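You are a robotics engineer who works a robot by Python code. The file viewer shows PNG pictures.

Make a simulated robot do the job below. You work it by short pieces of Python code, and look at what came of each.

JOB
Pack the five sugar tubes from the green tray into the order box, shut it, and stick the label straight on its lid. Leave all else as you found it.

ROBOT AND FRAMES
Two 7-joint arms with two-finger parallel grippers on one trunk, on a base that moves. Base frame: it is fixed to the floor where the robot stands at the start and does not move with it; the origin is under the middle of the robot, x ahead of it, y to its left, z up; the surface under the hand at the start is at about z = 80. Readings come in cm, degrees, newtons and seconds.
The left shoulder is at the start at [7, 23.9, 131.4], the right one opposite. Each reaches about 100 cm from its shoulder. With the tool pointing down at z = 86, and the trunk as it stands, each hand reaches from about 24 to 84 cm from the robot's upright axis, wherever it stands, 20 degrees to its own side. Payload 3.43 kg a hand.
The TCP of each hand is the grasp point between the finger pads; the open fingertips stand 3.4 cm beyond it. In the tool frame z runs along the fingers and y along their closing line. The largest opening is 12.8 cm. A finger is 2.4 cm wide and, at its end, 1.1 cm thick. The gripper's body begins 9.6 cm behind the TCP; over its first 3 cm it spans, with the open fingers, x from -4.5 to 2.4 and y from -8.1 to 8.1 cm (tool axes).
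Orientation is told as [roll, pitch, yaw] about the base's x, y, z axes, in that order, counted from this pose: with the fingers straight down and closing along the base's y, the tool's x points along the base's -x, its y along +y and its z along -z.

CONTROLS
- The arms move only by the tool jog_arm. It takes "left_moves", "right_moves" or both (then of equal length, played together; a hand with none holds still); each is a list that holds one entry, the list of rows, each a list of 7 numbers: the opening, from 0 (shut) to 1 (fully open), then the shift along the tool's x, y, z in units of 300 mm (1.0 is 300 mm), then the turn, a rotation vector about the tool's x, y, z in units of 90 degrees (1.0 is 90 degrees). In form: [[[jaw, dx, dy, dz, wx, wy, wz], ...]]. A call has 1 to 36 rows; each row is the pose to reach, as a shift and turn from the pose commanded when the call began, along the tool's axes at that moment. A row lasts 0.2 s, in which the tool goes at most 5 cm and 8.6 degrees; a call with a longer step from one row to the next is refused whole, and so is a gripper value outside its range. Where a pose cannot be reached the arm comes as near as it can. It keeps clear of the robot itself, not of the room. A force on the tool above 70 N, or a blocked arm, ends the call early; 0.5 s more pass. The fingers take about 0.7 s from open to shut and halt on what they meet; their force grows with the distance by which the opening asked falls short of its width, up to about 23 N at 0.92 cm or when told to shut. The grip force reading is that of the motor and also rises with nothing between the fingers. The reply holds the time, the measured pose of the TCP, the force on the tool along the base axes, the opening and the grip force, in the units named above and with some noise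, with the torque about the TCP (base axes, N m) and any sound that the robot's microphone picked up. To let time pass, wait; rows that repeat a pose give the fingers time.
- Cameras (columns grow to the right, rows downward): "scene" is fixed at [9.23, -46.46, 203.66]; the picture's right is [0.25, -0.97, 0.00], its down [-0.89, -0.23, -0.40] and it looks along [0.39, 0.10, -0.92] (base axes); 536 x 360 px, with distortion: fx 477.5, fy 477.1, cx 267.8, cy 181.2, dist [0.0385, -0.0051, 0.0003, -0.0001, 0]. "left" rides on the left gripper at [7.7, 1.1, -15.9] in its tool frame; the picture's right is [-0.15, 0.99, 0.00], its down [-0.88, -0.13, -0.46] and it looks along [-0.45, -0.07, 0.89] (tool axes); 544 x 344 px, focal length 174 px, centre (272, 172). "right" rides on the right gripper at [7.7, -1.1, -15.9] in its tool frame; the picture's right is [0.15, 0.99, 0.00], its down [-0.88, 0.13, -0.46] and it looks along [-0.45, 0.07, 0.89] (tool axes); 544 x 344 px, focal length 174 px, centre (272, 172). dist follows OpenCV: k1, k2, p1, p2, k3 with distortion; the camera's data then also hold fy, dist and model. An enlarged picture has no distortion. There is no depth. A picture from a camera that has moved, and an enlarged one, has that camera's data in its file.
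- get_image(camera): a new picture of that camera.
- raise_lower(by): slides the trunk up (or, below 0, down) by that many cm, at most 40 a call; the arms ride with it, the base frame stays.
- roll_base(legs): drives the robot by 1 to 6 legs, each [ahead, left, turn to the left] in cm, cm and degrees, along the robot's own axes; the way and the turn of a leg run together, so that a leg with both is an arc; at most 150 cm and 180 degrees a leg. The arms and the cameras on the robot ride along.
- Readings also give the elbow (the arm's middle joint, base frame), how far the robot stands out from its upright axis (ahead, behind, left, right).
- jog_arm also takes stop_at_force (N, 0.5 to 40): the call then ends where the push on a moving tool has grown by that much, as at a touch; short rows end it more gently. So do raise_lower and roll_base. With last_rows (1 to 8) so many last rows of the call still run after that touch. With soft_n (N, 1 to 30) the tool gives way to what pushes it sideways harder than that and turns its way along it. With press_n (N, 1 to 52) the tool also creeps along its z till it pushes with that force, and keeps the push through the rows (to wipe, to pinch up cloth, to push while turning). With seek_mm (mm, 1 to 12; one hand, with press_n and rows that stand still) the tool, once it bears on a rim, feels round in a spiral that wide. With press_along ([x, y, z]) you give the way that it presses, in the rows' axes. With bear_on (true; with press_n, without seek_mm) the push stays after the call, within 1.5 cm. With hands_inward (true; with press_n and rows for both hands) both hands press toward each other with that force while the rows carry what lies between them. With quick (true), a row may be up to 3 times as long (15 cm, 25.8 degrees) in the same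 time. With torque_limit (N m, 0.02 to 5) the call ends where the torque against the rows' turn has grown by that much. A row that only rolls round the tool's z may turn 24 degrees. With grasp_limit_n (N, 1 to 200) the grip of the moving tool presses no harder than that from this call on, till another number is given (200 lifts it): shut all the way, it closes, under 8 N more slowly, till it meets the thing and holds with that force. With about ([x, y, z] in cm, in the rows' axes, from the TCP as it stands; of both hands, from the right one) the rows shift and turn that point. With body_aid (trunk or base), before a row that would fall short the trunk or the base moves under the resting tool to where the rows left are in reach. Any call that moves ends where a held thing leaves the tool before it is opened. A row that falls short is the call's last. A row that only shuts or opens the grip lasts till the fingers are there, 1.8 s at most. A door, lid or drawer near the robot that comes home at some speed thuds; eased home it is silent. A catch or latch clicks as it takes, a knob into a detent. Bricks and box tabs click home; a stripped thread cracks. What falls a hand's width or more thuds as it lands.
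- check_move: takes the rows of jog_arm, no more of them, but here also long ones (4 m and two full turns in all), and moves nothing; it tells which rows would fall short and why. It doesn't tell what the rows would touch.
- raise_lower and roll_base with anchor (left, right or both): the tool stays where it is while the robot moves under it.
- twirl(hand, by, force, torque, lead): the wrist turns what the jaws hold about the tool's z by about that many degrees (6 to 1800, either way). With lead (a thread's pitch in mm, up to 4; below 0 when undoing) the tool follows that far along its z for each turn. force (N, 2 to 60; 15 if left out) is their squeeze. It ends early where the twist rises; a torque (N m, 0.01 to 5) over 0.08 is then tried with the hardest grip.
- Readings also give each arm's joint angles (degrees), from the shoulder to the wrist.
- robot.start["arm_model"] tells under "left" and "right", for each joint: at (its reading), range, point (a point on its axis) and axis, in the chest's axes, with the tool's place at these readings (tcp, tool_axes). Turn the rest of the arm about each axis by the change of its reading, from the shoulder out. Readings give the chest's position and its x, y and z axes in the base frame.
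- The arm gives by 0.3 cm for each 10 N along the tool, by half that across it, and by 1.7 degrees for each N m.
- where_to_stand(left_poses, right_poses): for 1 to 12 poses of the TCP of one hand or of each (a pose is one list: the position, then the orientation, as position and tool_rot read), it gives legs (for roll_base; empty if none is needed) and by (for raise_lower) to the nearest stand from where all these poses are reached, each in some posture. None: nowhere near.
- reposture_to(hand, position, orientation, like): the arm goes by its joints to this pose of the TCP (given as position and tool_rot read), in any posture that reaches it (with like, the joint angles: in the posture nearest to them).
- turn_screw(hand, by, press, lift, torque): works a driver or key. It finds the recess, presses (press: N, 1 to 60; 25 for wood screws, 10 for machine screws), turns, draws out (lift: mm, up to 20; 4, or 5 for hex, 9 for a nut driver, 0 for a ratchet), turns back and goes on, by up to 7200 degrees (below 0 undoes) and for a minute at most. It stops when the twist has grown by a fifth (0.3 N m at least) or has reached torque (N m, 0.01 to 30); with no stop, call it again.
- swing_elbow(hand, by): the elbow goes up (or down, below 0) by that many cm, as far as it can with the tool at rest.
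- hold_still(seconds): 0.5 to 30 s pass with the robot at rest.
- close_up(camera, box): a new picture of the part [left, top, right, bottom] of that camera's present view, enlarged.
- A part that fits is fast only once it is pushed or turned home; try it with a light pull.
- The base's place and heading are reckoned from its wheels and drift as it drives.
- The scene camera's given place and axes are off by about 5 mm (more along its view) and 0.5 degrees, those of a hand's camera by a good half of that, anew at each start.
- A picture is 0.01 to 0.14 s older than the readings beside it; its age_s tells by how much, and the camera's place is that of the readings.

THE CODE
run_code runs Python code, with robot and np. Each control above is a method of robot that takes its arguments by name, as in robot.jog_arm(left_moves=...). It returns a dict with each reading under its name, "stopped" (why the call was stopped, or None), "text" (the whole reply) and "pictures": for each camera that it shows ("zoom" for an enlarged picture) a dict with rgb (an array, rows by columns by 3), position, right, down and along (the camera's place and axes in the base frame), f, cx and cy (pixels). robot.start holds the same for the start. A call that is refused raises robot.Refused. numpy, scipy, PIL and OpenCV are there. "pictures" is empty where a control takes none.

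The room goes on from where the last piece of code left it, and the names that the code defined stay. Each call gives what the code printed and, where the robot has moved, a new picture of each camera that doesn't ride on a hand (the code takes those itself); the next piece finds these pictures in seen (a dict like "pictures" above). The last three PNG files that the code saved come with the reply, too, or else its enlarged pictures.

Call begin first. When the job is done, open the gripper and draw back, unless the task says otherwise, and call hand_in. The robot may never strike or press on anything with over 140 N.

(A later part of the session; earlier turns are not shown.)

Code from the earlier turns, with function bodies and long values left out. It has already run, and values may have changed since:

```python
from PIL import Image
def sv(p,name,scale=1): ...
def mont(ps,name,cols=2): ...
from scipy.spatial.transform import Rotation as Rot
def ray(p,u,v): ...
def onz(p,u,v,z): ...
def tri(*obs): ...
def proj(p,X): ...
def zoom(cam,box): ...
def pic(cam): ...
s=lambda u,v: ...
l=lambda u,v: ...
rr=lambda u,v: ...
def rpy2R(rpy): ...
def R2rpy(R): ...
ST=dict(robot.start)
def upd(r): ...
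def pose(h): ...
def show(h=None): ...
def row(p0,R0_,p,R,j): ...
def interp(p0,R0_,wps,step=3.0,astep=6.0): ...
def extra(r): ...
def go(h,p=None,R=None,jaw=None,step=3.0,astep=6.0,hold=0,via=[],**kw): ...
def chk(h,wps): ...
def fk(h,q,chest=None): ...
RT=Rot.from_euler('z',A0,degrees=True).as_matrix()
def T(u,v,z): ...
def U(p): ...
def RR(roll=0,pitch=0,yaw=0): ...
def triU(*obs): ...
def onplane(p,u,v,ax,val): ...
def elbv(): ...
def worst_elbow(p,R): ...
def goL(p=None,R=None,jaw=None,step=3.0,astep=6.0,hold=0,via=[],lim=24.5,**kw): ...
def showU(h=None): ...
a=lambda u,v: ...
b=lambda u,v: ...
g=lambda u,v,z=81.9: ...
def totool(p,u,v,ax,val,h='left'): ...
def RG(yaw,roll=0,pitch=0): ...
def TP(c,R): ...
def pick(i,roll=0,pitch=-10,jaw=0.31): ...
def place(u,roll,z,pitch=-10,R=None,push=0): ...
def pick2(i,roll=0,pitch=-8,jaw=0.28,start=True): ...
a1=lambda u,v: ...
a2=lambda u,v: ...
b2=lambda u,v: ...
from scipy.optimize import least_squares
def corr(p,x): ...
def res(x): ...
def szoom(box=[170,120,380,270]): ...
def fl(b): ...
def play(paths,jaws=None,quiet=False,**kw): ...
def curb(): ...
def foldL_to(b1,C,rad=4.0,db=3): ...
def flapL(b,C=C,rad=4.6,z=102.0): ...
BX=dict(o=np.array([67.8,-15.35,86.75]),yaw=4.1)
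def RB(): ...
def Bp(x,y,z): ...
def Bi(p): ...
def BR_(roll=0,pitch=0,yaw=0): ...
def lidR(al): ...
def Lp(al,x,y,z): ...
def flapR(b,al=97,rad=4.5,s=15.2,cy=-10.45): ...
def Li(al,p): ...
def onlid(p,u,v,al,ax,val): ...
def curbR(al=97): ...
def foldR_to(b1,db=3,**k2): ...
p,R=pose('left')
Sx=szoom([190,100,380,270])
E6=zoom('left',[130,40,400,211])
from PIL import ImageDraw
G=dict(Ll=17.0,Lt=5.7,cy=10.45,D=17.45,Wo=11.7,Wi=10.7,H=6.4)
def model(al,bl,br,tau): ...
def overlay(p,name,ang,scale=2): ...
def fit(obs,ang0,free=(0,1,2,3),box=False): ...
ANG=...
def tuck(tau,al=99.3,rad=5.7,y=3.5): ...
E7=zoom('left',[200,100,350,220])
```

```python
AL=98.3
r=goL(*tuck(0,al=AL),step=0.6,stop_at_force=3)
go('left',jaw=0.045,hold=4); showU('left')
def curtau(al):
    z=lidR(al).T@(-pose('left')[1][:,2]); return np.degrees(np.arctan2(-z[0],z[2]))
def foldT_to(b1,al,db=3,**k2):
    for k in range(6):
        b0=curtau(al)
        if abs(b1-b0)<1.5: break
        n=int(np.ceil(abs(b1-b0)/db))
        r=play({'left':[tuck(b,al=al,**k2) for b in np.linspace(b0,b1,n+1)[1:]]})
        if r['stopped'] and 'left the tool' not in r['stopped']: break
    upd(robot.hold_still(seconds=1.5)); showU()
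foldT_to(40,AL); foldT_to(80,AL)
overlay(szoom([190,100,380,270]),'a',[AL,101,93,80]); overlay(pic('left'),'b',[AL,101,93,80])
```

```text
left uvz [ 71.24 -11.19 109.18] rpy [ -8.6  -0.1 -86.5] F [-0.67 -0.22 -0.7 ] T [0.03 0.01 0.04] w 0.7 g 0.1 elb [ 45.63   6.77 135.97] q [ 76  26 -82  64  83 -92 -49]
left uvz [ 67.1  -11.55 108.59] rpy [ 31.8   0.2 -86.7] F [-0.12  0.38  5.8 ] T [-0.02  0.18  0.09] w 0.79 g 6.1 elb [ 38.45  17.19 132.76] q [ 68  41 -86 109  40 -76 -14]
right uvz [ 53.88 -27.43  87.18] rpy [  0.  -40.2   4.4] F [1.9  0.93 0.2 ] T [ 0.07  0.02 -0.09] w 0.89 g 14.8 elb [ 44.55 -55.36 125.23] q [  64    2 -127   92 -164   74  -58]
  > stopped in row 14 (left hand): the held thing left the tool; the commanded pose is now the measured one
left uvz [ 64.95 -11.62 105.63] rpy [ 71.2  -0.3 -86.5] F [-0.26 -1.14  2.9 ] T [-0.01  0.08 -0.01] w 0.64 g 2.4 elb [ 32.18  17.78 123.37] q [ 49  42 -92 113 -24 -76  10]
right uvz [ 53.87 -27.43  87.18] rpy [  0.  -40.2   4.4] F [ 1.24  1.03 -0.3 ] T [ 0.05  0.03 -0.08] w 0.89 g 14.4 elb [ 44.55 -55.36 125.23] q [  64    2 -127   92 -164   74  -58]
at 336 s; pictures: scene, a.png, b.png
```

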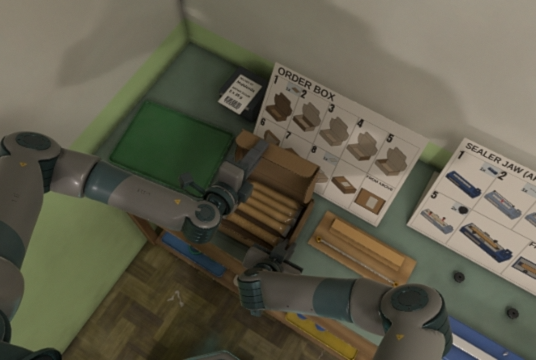

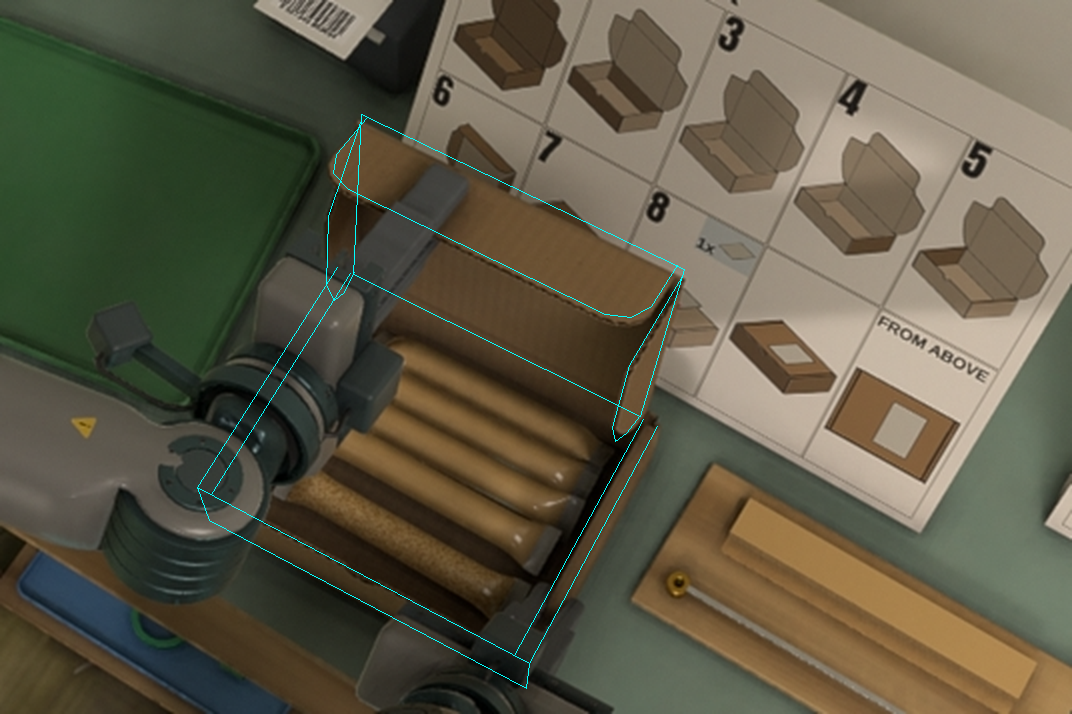

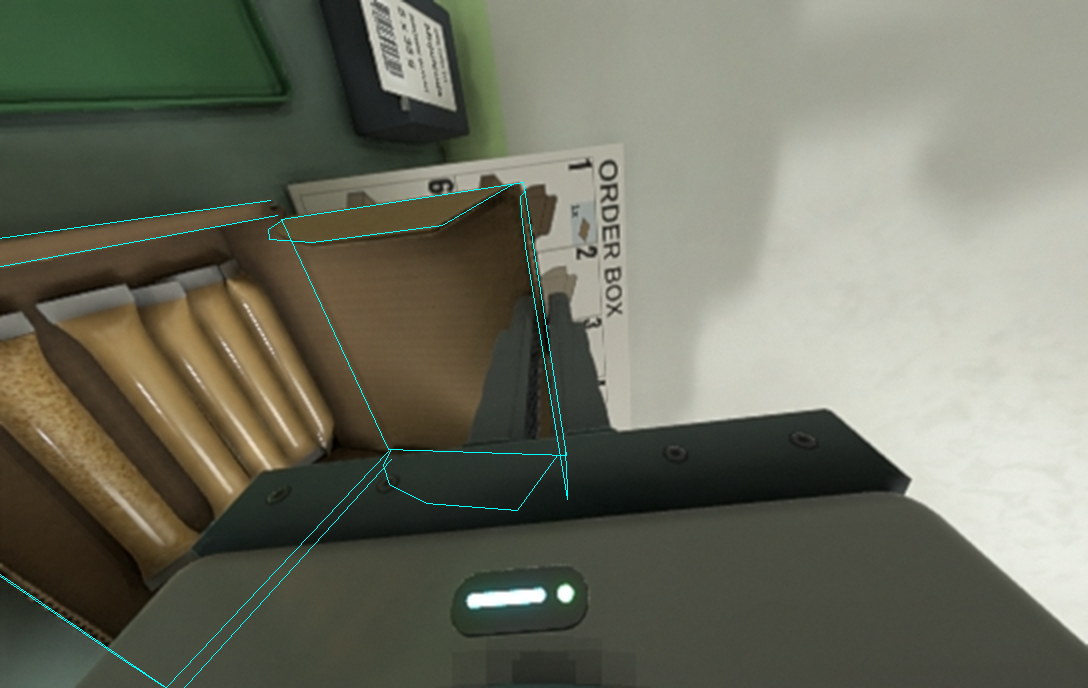

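```python
foldT_to(100,AL); foldT_to(112,AL,db=2)
overlay(szoom([190,100,380,270]),'a',[AL,101,93,112]); sv(zoom('left',[190,70,350,200]),'b',2)
```

```text
left uvz [ 64.54 -11.74 103.37] rpy [ 91.9   0.  -86.5] F [-0.97  1.05  3.6 ] T [-0.    0.01 -0.01] w 0.61 g 1.6 elb [ 29.83  14.76 118.35] q [ 41  38 -94 100 -54 -79  24]
right uvz [ 53.87 -27.43  87.18] rpy [  0.  -40.2   4.4] F [ 1.15  1.   -0.3 ] T [ 0.06  0.02 -0.08] w 0.89 g 14.6 elb [ 44.55 -55.36 125.23] q [  64    2 -127   92 -164   74  -58]
left uvz [ 64.83 -11.84 102.25] rpy [103.5   0.3 -86.6] F [-0.48 -0.15  3.  ] T [-0.01  0.02 -0.02] w 0.61 g 1.2 elb [ 29.99  12.29 116.23] q [ 39  33 -96  88 -67 -83  34]
right uvz [ 53.87 -27.44  87.18] rpy [  0.  -40.2   4.4] F [ 1.04 -0.29  0.4 ] T [ 0.04 -0.02 -0.07] w 0.89 g 14.3 elb [ 44.55 -55.36 125.23] q [  64    2 -127   92 -164   74  -58]
at 343 s; pictures: scene, a.png, b.png
```

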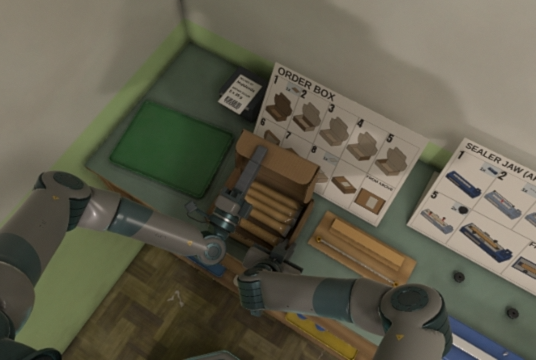

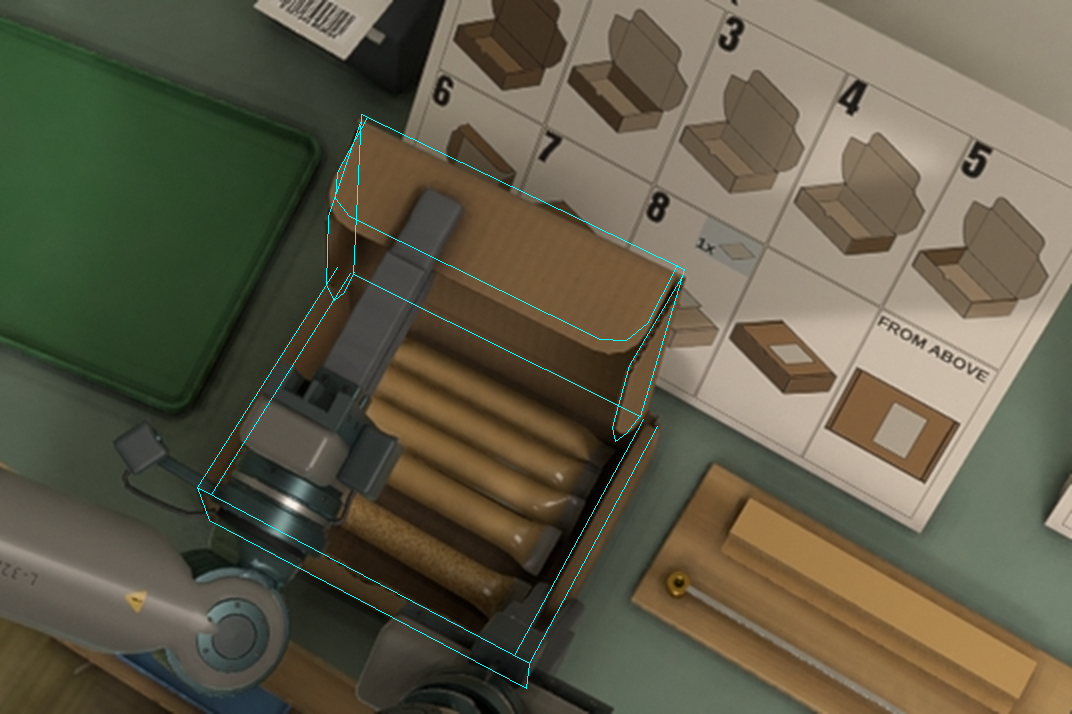

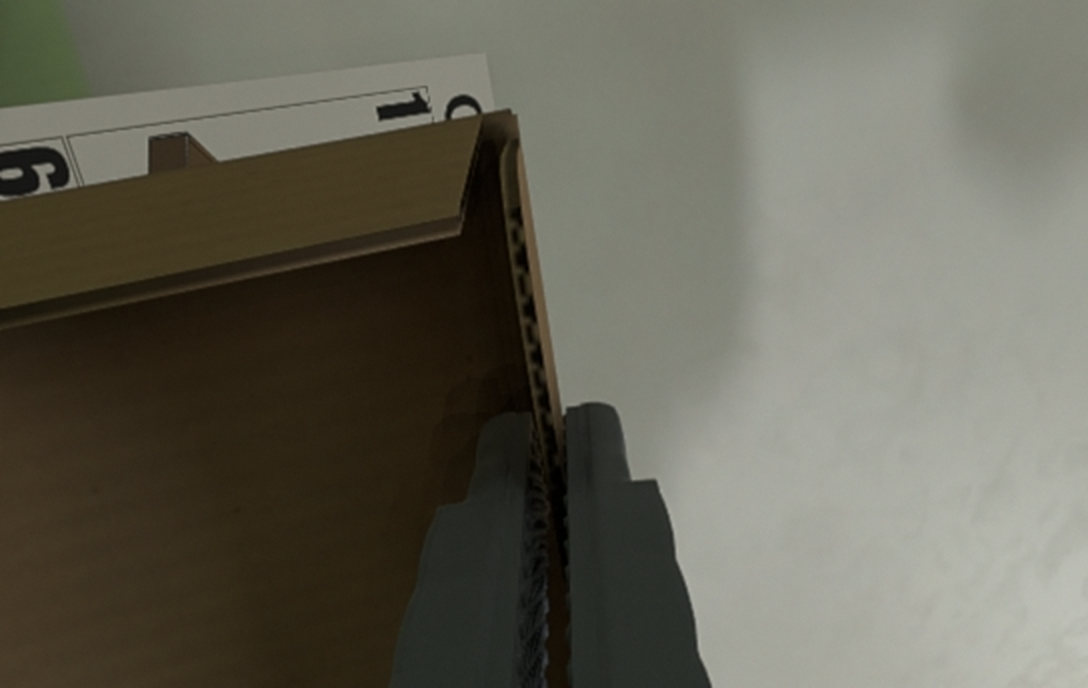

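```python
foldT_to(82,AL,db=4)
go('left',jaw=0.25,hold=3)
goL(*tuck(82,al=AL,rad=11.5),step=1.5,hold=3); showU('left')
E8=zoom('left',[130,70,370,222]); overlay(E8,'b',[AL,101,93,75]); overlay(szoom([190,100,380,270]),'a',[AL,101,93,75])
```

```text
left uvz [ 64.91 -11.61 104.97] rpy [ 74.1   0.  -86.4] F [ 0.66 -0.42 -0.3 ] T [-0.    0.01  0.04] w 0.56 g 0.1 elb [ 31.59  17.18 122.11] q [ 47  42 -91 112 -29 -76  11]
right uvz [ 53.87 -27.45  87.18] rpy [  0.  -40.2   4.4] F [ 0.98 -0.42  0.4 ] T [ 0.04  0.   -0.09] w 0.89 g 14.7 elb [ 44.55 -55.36 125.23] q [  64    2 -127   92 -164   74  -58]
left uvz [ 59.28 -11.93 106.87] rpy [ 73.3   0.1 -86.7] F [-0.19 -0.06 -0.3 ] T [-0.02  0.05  0.01] w 3.22 g 0.1 elb [ 29.59  18.58 121.8 ] q [ 45  44 -92 122 -31 -83   8]
at 349 s; pictures: scene, b.png, a.png
```

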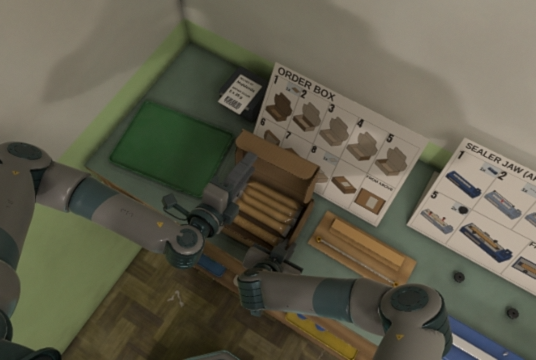

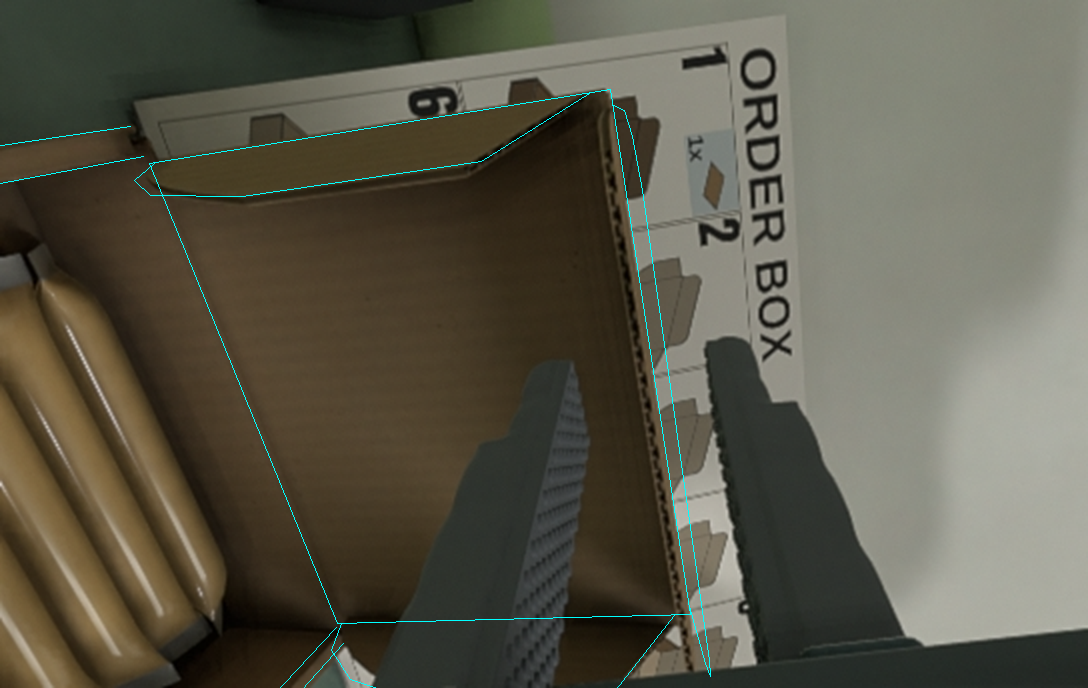

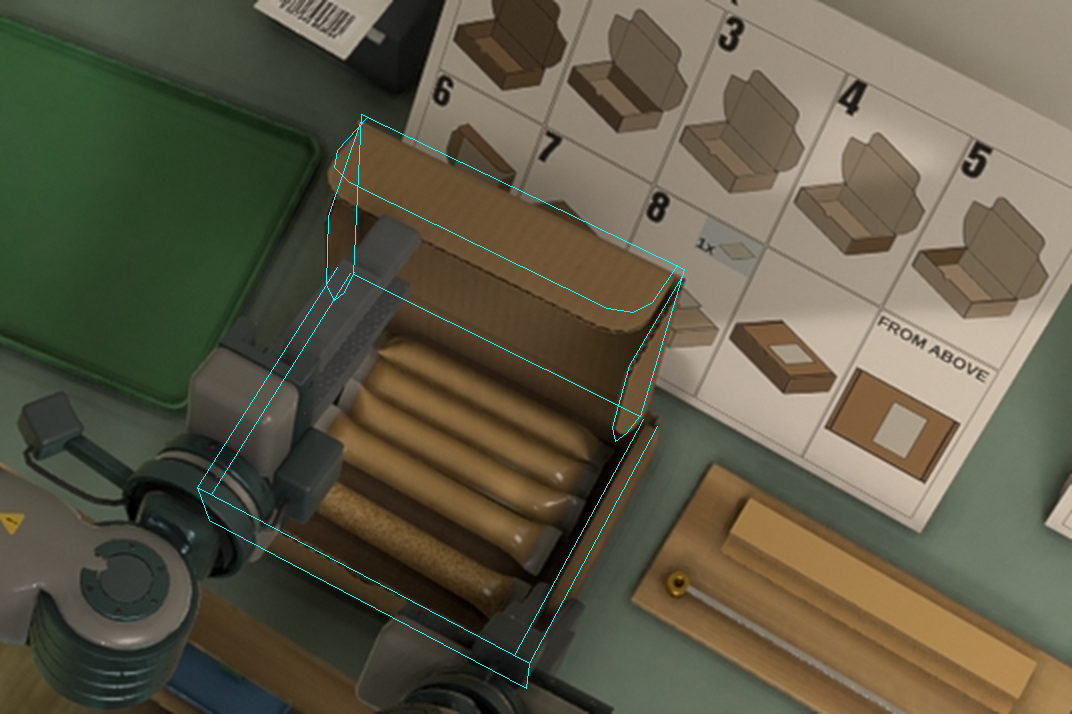

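```python
go('right',jaw=0.25,hold=3)
p,R=pose('right')
go('right',p-R[:,2]*8,R,step=1.5)
go('right',T(46,-48,105),RR(0,-30,0)); showU('right')
goL(T(60,-12,117),BR_(0,0,0)@np.eye(3) if False else lidR(90)@Rot.from_euler('y',-40,degrees=True).as_matrix()@rpy2R([0,0,-90]),jaw=0.0); showU('left')
goL(Bp(5.5,0,27),BR_(0,0,0),via=[(Bp(0,0,30),BR_(0,-5,-45))]); showU('left')
Sx=szoom([190,100,380,270]); overlay(Sx,'a',[AL,101,93,83])
```

```text
right uvz [ 46.04 -47.8  104.9 ] rpy [ -0.1 -30.1  -0.1] F [-0.35 -0.22  0.2 ] T [ 0.01 -0.01  0.01] w 3.22 g 0.1 elb [ 44.32 -76.97 138.93] q [  83   32 -126  138 -153   84  -59]
left uvz [ 60.02 -11.96 116.98] rpy [ 40.1   0.  -86.8] F [ 0.    0.32 -0.5 ] T [-0.01 -0.01  0.  ] w 0.03 g 0.1 elb [ 36.11  19.87 132.76] q [ 65  46 -78 130  33 -91  -8]
left uvz [ 73.52 -14.72 113.67] rpy [0.  0.  3.5] F [-0.76  0.07  0.6 ] T [0.   0.   0.05] w 0.03 g 0.1 elb [ 45.46   4.34 132.52] q [  69   22  -60   69   63 -102   43]
at 361 s; pictures: scene, a.png
```

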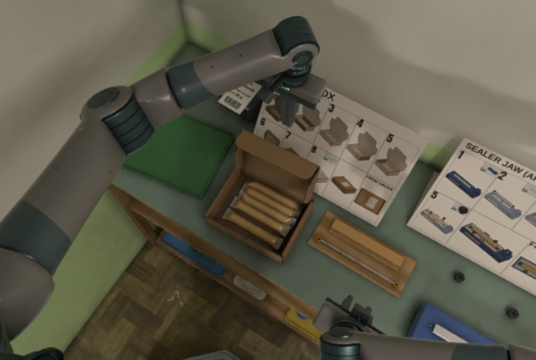

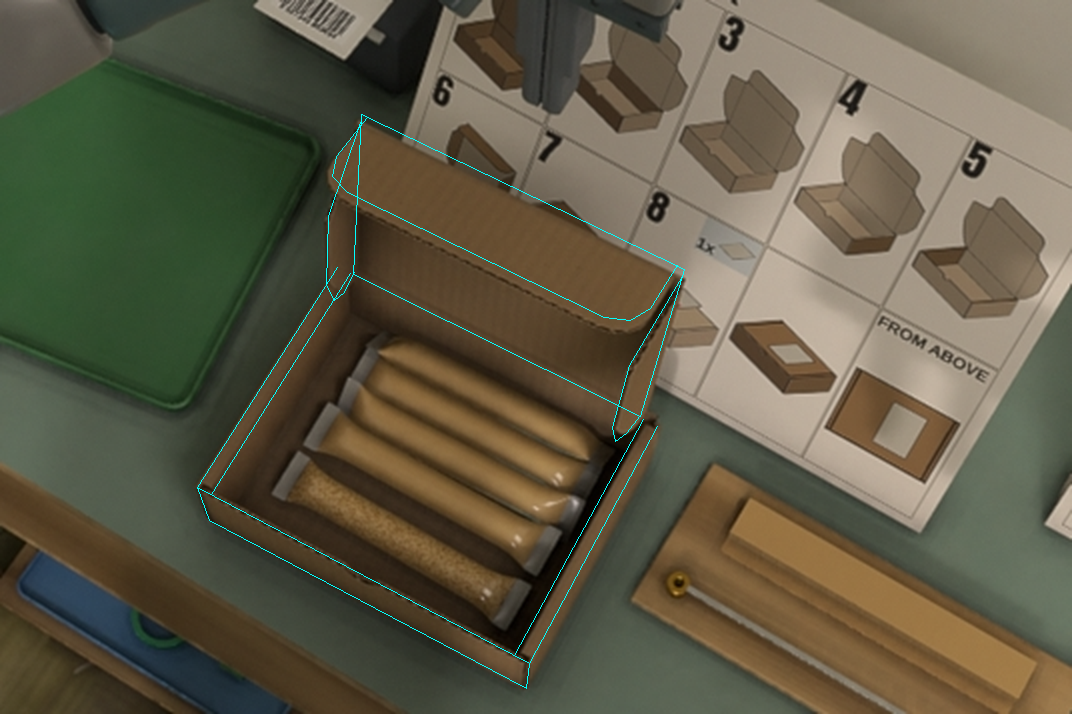

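```python
for q in ([68,41,-86,109,40,-76,-14],[68,41,-86,109,-40,-76,14],[60,30,-80,110,20,-70,10]):
    for h in('left','right'):
        p,R,pts=fk(h,q); print(h,U(p),R2rpy(RT.T@R),U(pts[3]))
print(ST['right_joint angles'])
```

```text
left [ 66.67 -12.18 108.95] [ 31.81  -0.28 -87.01] [ 38.78  17.12 132.68]
right [ 66.92 -52.55 109.06] [-31.83  -0.04  87.66] [ 39.35 -82.06 132.89]
left [ 76.47 -10.51 136.67] [108.99  -4.   -85.68] [ 38.78  17.12 132.68]
right [ 76.71 -53.99 136.78] [-109.02   -3.76   86.34] [ 39.35 -82.06 132.89]
left [ 68.23 -27.2  111.59] [ 43.68 -24.71 -83.4 ] [ 40.57  10.11 126.53]
right [ 68.31 -37.51 111.64] [-43.72 -24.48  84.07] [ 41.07 -75.05 126.71]
[83.2, 32.1, -126.3, 138.1, -152.9, 84.1, -58.5]
at 361 s; pictures: none, as the robot has not moved
```

```python
def Rax(z,x):
    z=np.array(z,float);z/=np.linalg.norm(z);x=np.array(x,float);x-=z*(x@z);x/=np.linalg.norm(x); return np.column_stack([x,np.cross(z,x),z])
def repo(h,p,R,like=None):
    kw=dict(like=[float(x) for x in like]) if like is not None else {}
    r=upd(robot.reposture_to(hand=h,position=[float(x) for x in p],orientation=[float(x) for x in R2rpy(R)],**kw)); extra(r); showU(h)
go('right',T(48,-58,116),RR(0,-30,0)); showU('right')
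repo('right',T(52,-56,114),RT@Rax([0.6,0.1,-0.8],[0,-1,0]),like=[68,41,-86,125,40,-76,-14])
```

```text
> right hand out of reach, approached as far as the arm can: row 5 (row 5: joint 4 at its end (1 is at the shoulder); short by 1.7 cm and 0.0 degrees)
right uvz [ 47.62 -55.14 112.72] rpy [  0.2 -29.9  -0.2] F [-0.66  0.1   0.2 ] T [0.04 0.02 0.  ] w 3.22 g 0.1 elb [ 37.89 -86.72 145.67] q [  93   48 -123  144 -145   79  -71]
  > stops so far: 1
right uvz [ 52.01 -56.02 114.08] rpy [-37.1  -4.6  93.3] F [-0.03  0.41  0.2 ] T [-0.   -0.02  0.01] w 3.22 g 0.0 elb [ 29.51 -91.11 132.72] q [ 58  58 -79 141  31 -81  -8]
at 368 s; pictures: scene
```

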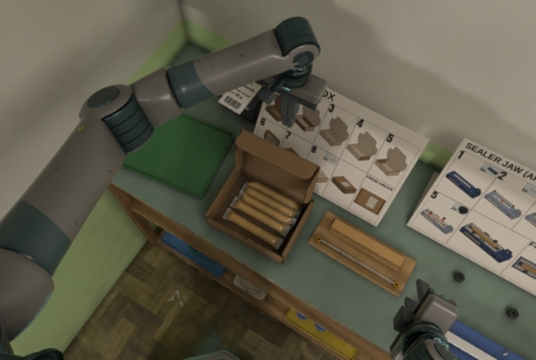

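```python
RV=RT@Rax([0.2,0.8,-0.5],[0,-0.5,-0.8])
chk('right',[(T(57,-40,101),RV)])
go('right',T(57,-40,101),RV,jaw=1.0,hold=1); showU('right')
def pull(al,s=14.3,y=0,gap=0.3):
    R=BR_(0,0,0); return Lp(al,gap,y,s)-R@np.array([1.2,0,3.4]),R
p,R=pull(98.3,gap=1.6)
goL(p+[0,0,4],R); goL(p,R,step=1)
play({'left':[pull(a) for a in np.arange(98,54,-2.5)]})
upd(robot.hold_still(seconds=1)); showU('left')
Rv=zoom('right',[140,70,420,247]); overlay(Rv,'a',[55.5,101,93,83]); overlay(szoom([190,130,380,290]),'b',[55.5,101,93,83])
```

```text
every row is in reach
right uvz [ 56.92 -40.1  100.77] rpy [-11.5 -57.9  89.5] F [ 0.22 -0.03 -0.2 ] T [ 0.01 -0.02  0.02] w 12.78 g 0.0 elb [ 31.09 -84.58 123.57] q [ 46  45 -78  99 100 -25 -59]
left uvz [ 61.51 -15.5  102.05] rpy [-0.1  0.   4. ] F [ 0.16  0.16 -0.6 ] T [-0.01 -0.    0.02] w 0.03 g 0.1 elb [ 38.4    9.69 123.62] q [ 53  30 -63  92  59 -97  57]
at 379 s; pictures: scene, a.png, b.png
```

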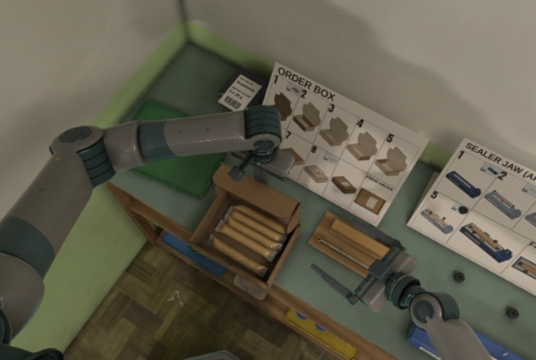

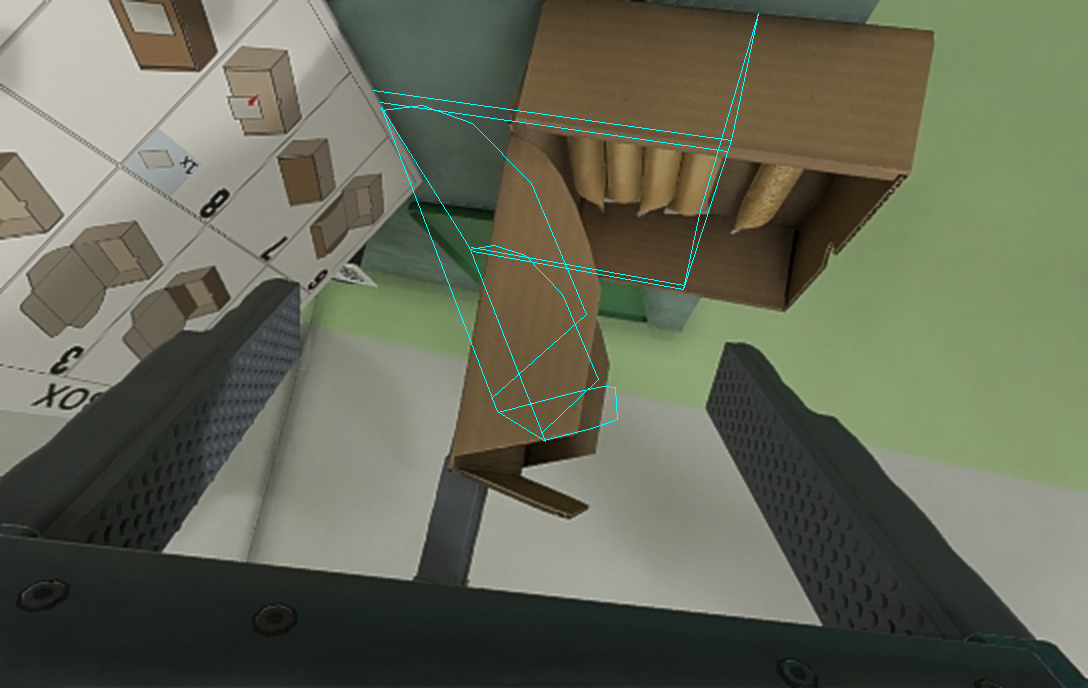

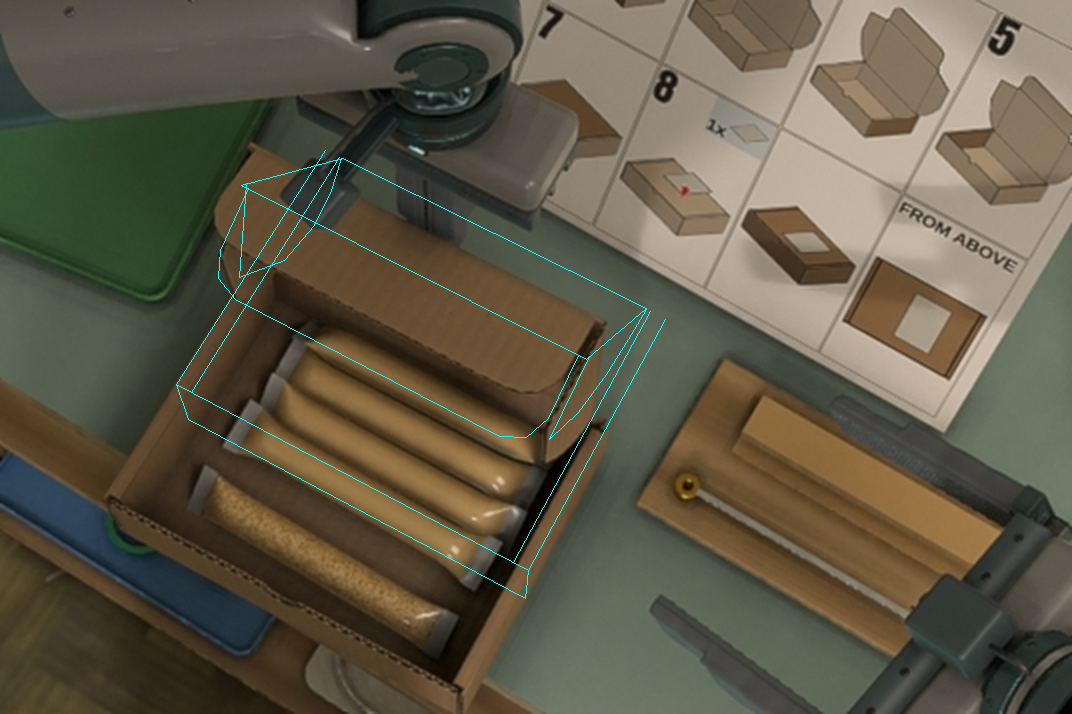

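```python
p,R=pose('left')
goL(p+T(3,0,1),R,step=1); goL(T(60,-15,113),RR(0,0,3),via=[(p+T(3,0,11),R)],jaw=0.8,hold=3); showU('left')
E9=zoom('left',[130,40,400,211]); Sx=szoom([170,130,380,300])
sv(E9,'a',2); sv(Sx,'b',2)
```

```text
left uvz [ 59.94 -14.96 113.16] rpy [ 0.1 -0.4  2.7] F [-0.29 -0.41  0.5 ] T [-0.    0.01  0.02] w 10.25 g 0.0 elb [ 40.76  12.78 130.97] q [  65   34  -67  102   71 -102   64]
at 383 s; pictures: scene, a.png, b.png
```

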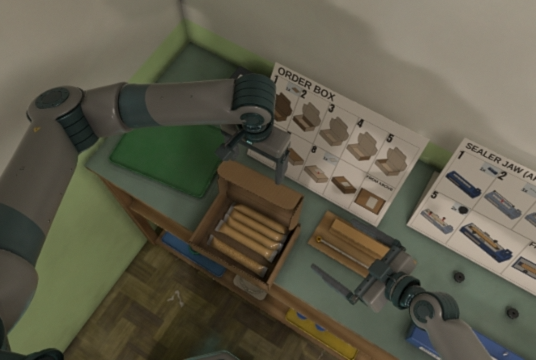

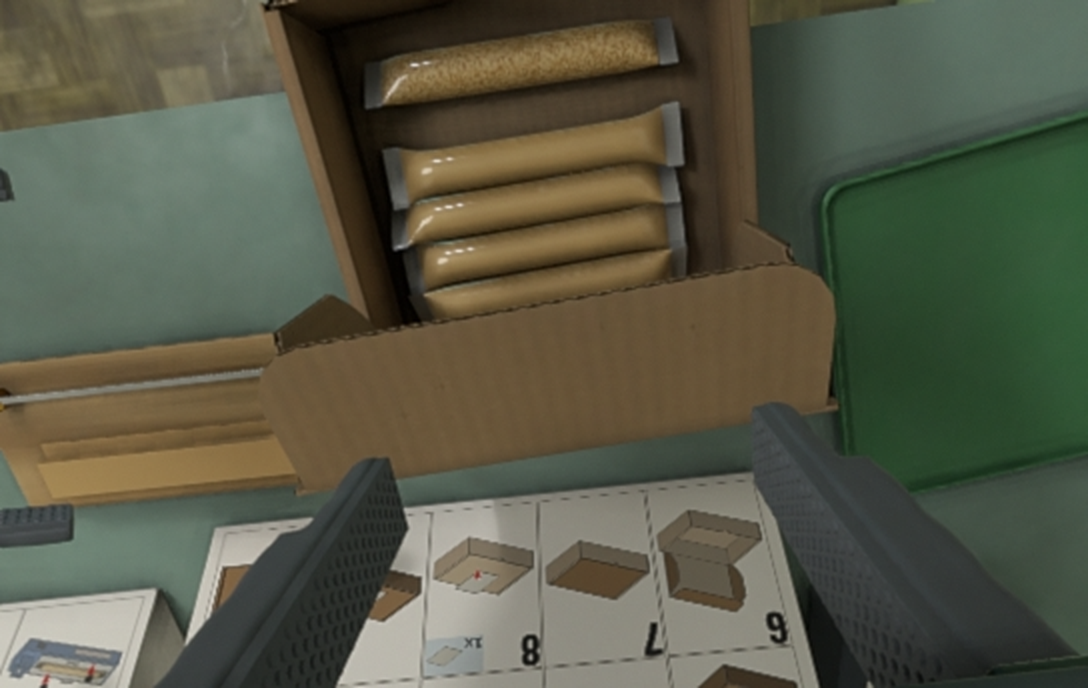

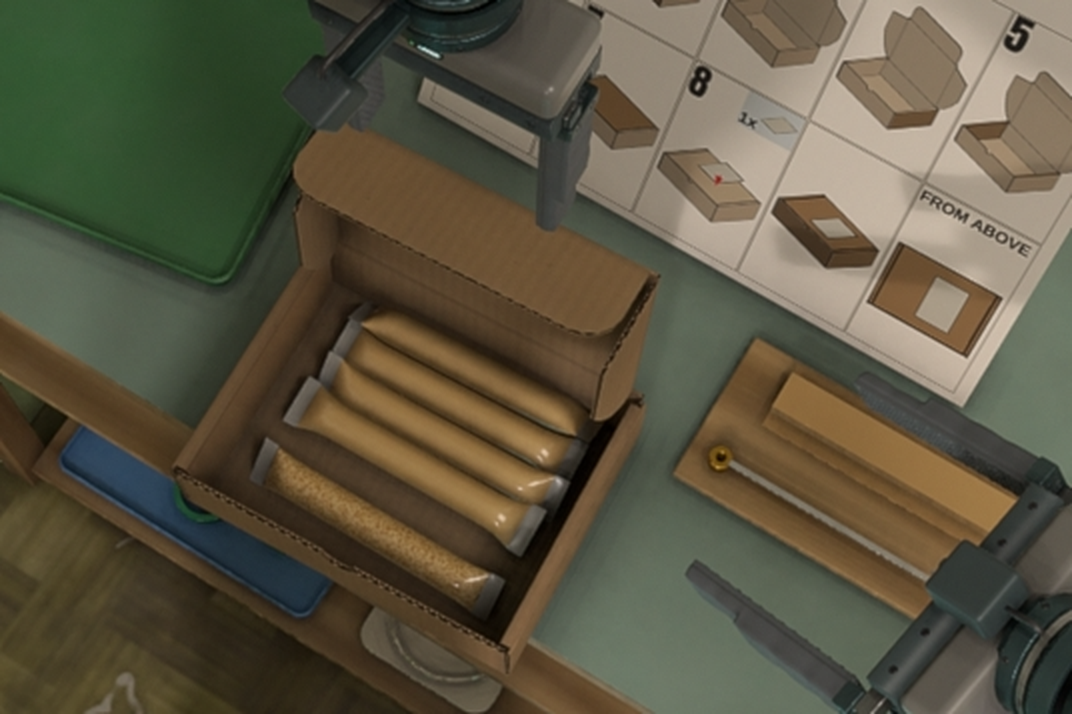

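```python
BX['o']=np.array([60.,-15.5,86.75]); G['Lt']=5.9
ANG=fit([(E9,'FR',(262,3)),(E9,'lidL',(836,408)),(E9,'lidR',(297,494)),(E9,'Rtip',(276,336)),(E9,'Ltip',(790,247)),(Sx,'FL',(173,469)),(Sx,'FR',(508,650)),(Sx,'BR',(646,403)),(Sx,'lidR',(660,275)),(Sx,'Rtip',(603,372))],[95,100,93,83],free=(0,1,2),box=True)
overlay(E9,'a',ANG)
RH=BR_(0,-40,0)
def wallpose(x=-11.6,z=-2.2,back=0): return Bp(x,-11.25,z)-RH[:,2]*(3.4+back),RH
chk('right',[wallpose(back=12),wallpose()])
go('right',T(48,-42,102),RR(0,-40,30),jaw=0.3); 
go('right',*wallpose(back=7),via=[wallpose(back=12)],hold=2); showU('right')
overlay(zoom('right',[190,90,390,216]),'b',ANG)
```

```text
angles [ 94.9  100.    92.61  83.  ] box {'o': array([ 60.22, -15.63,  86.75]), 'yaw': np.float64(3.3832854499435374)} res [ 0.19  0.09 -0.02  0.12  0.09 -0.07 -0.02 -0.18 -0.   -0.    0.08  0.01  0.19  0.2   0.    0.14 -0.1  -0.17 -0.    0.  ]
every row is in reach
right uvz [ 42.81 -27.82  92.54] rpy [  0.1 -39.8   3.2] F [ 0.12 -0.38  0.3 ] T [ 0.01 -0.03 -0.06] w 3.87 g 0.2 elb [ 15.4  -59.34 103.25] q [  9   8 -66 112 -24 -89  60]
at 388 s; pictures: scene, a.png, b.png
```

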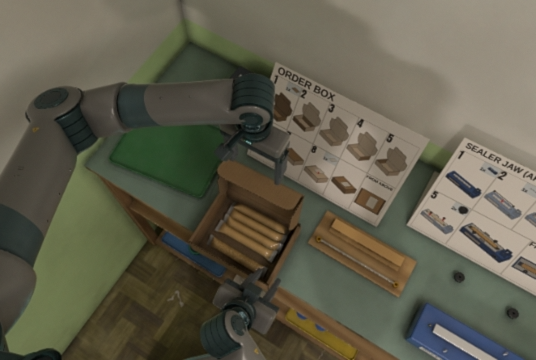

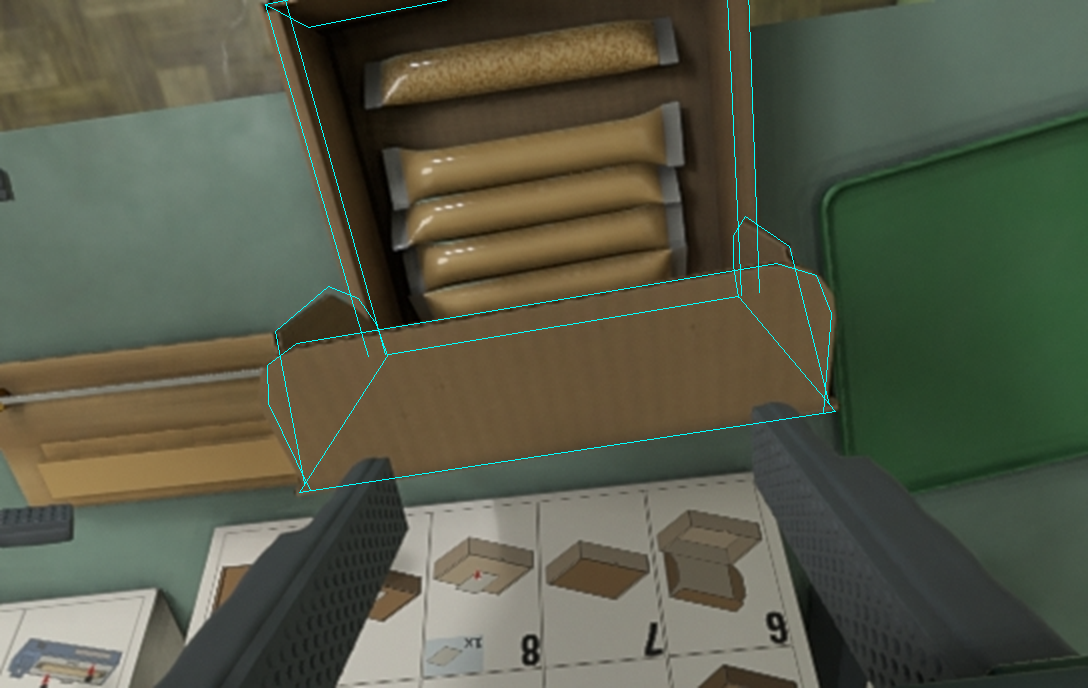

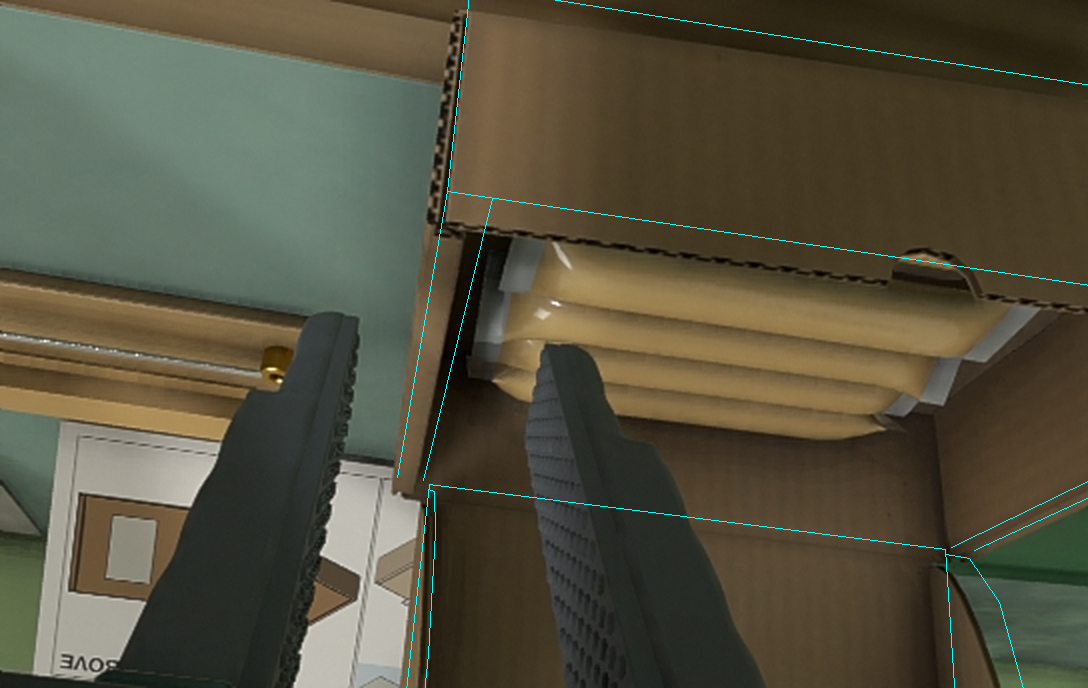

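```python
p,R=wallpose(); p=p+T(0,-0.25,0)
r=go('right',p,R,step=0.6,stop_at_force=3); showU('right')
go('right',jaw=0.0,hold=1,grasp_limit_n=22); showU('right')
p0,R0_=pose('right')
# box pose relative to the hand, then target
Tb=(Bp(0,0,0),RT@RB())
tgt_o=T(67.3,-15.0,86.75); tgt_R=RT@Rot.from_euler('z',0.5,degrees=True).as_matrix()
dR=tgt_R@Tb[1].T
p1=tgt_o+dR@(p0-Tb[0]); R1=dR@R0_
n=30; path=[]
for i in range(1,n+1):
    s_=(1-np.cos(np.pi*i/n))/2
    path.append((p0+(p1-p0)*s_,Rot.from_rotvec(Rot.from_matrix(dR).as_rotvec()*s_).as_matrix()@R0_))
play({'right':path+[path[-1]]*2}); showU('right')
BX['o']=np.array([67.3,-15,86.75]); BX['yaw']=0.5
E9=zoom('left',[130,40,400,211]); Sx=szoom([170,110,380,280])
overlay(E9,'a',ANG); overlay(Sx,'b',ANG)
```

```text
right uvz [ 47.09 -27.83  87.17] rpy [ -0.2 -40.2   3.7] F [ 0.41 -0.6  -0.4 ] T [-0.01 -0.01  0.  ] w 3.87 g 0.0 elb [ 17.09 -59.39 103.91] q [ 12   8 -64 100 -22 -79  63]
right uvz [ 47.09 -27.8   87.17] rpy [ -0.2 -40.1   3.9] F [-0.98  0.1   0.3 ] T [0.06 0.04 0.06] w 0.9 g 22.9 elb [ 16.72 -59.71 103.92] q [ 12   8 -64 100 -22 -79  63]
right uvz [ 53.51 -26.63  87.05] rpy [  0.3 -40.1   0.8] F [-1.01  0.2  -0.4 ] T [ 0.07 -0.03  0.11] w 0.87 g 22.5 elb [ 21.23 -56.31 104.91] q [ 17   3 -61  91 -19 -76  63]
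at 399 s; pictures: scene, a.png, b.png
```

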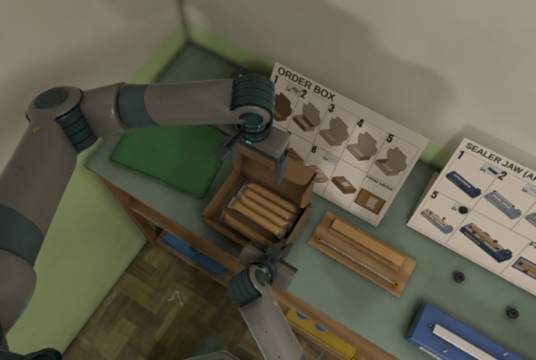

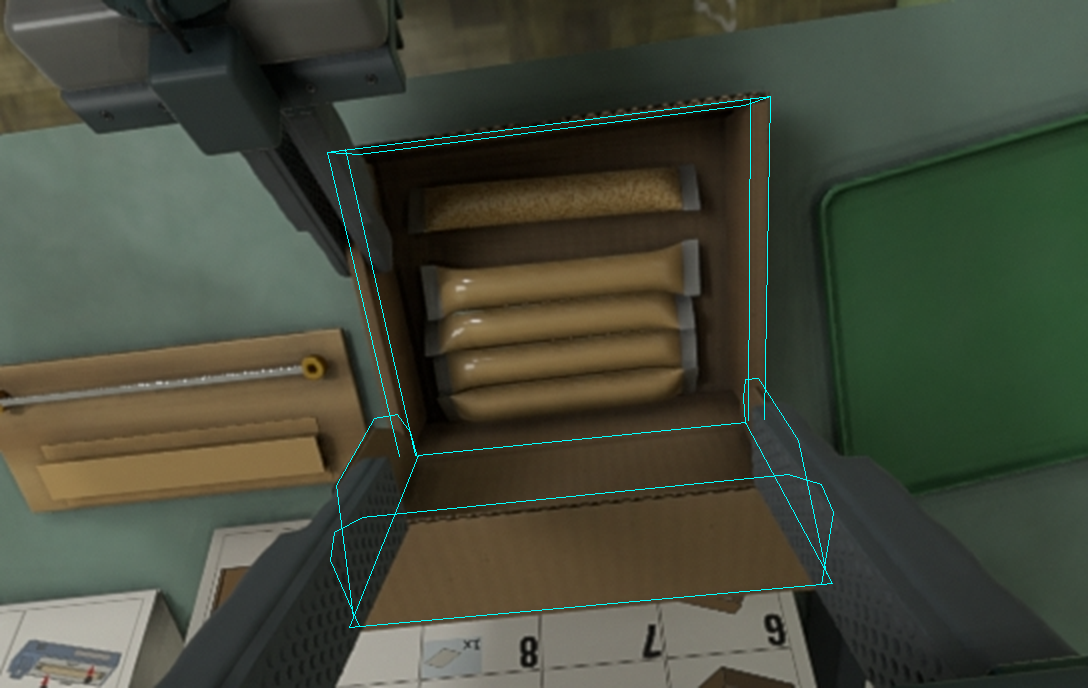

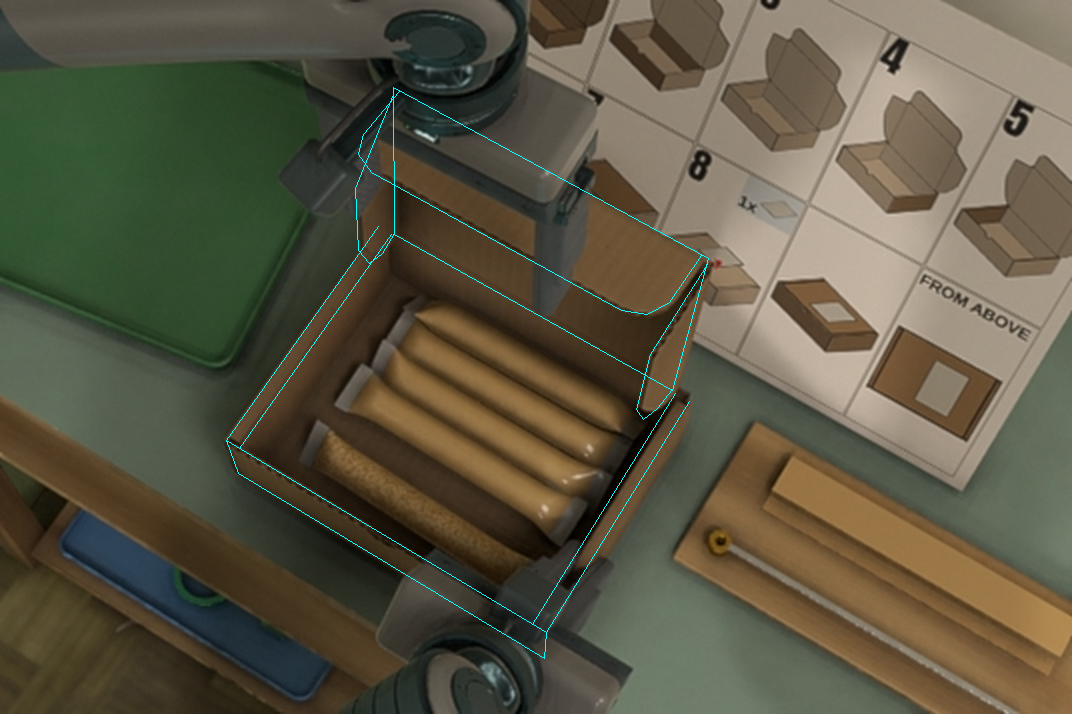

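```python
BX['o']=np.array([67.3,-15.15,86.75])
p,R=pull(95,gap=1.6,y=1)
goL(Bp(4,1,25),R,jaw=0.0); goL(p+[0,0,4],R); goL(p,R,step=1)
play({'left':[pull(a,y=1) for a in np.arange(95,74,-2.5)]})
upd(robot.hold_still(seconds=1.5)); showU()
play({'left':[pull(a,y=1) for a in np.arange(72.5,59,-2.5)]})
upd(robot.hold_still(seconds=1.5)); showU()
overlay(szoom([170,110,380,280]),'a',[60,100,93,83]); overlay(pic('right'),'b',[60,100,93,83])
```

```text
left uvz [ 64.97 -14.12 104.11] rpy [-0.1  0.   0.4] F [ 1.14 -0.26  0.9 ] T [ 0.02 -0.05  0.01] w 0.0 g 8.9 elb [ 41.18   9.94 128.11] q [ 62  30 -70  86  65 -92  51]
right uvz [ 53.53 -26.59  87.05] rpy [  0.1 -40.1   0.9] F [-1.39 -0.24  0.5 ] T [ 0.06 -0.06  0.15] w 0.87 g 23.9 elb [ 21.25 -56.76 104.7 ] q [ 17   3 -61  91 -19 -76  63]
left uvz [ 61.63 -14.23 102.81] rpy [-0.1  0.   0.4] F [1.87 0.08 1.1 ] T [ 0.04 -0.02 -0.03] w 0.0 g 8.6 elb [ 39.23  11.69 126.62] q [ 59  32 -71  93  64 -92  55]
right uvz [ 53.52 -26.58  87.05] rpy [  0.1 -40.1   0.9] F [-0.22  0.67  0.  ] T [ 0.12 -0.2   0.04] w 0.87 g 22.9 elb [ 21.25 -56.76 104.7 ] q [ 17   3 -61  91 -19 -76  63]
at 411 s; pictures: scene, a.png, b.png
```

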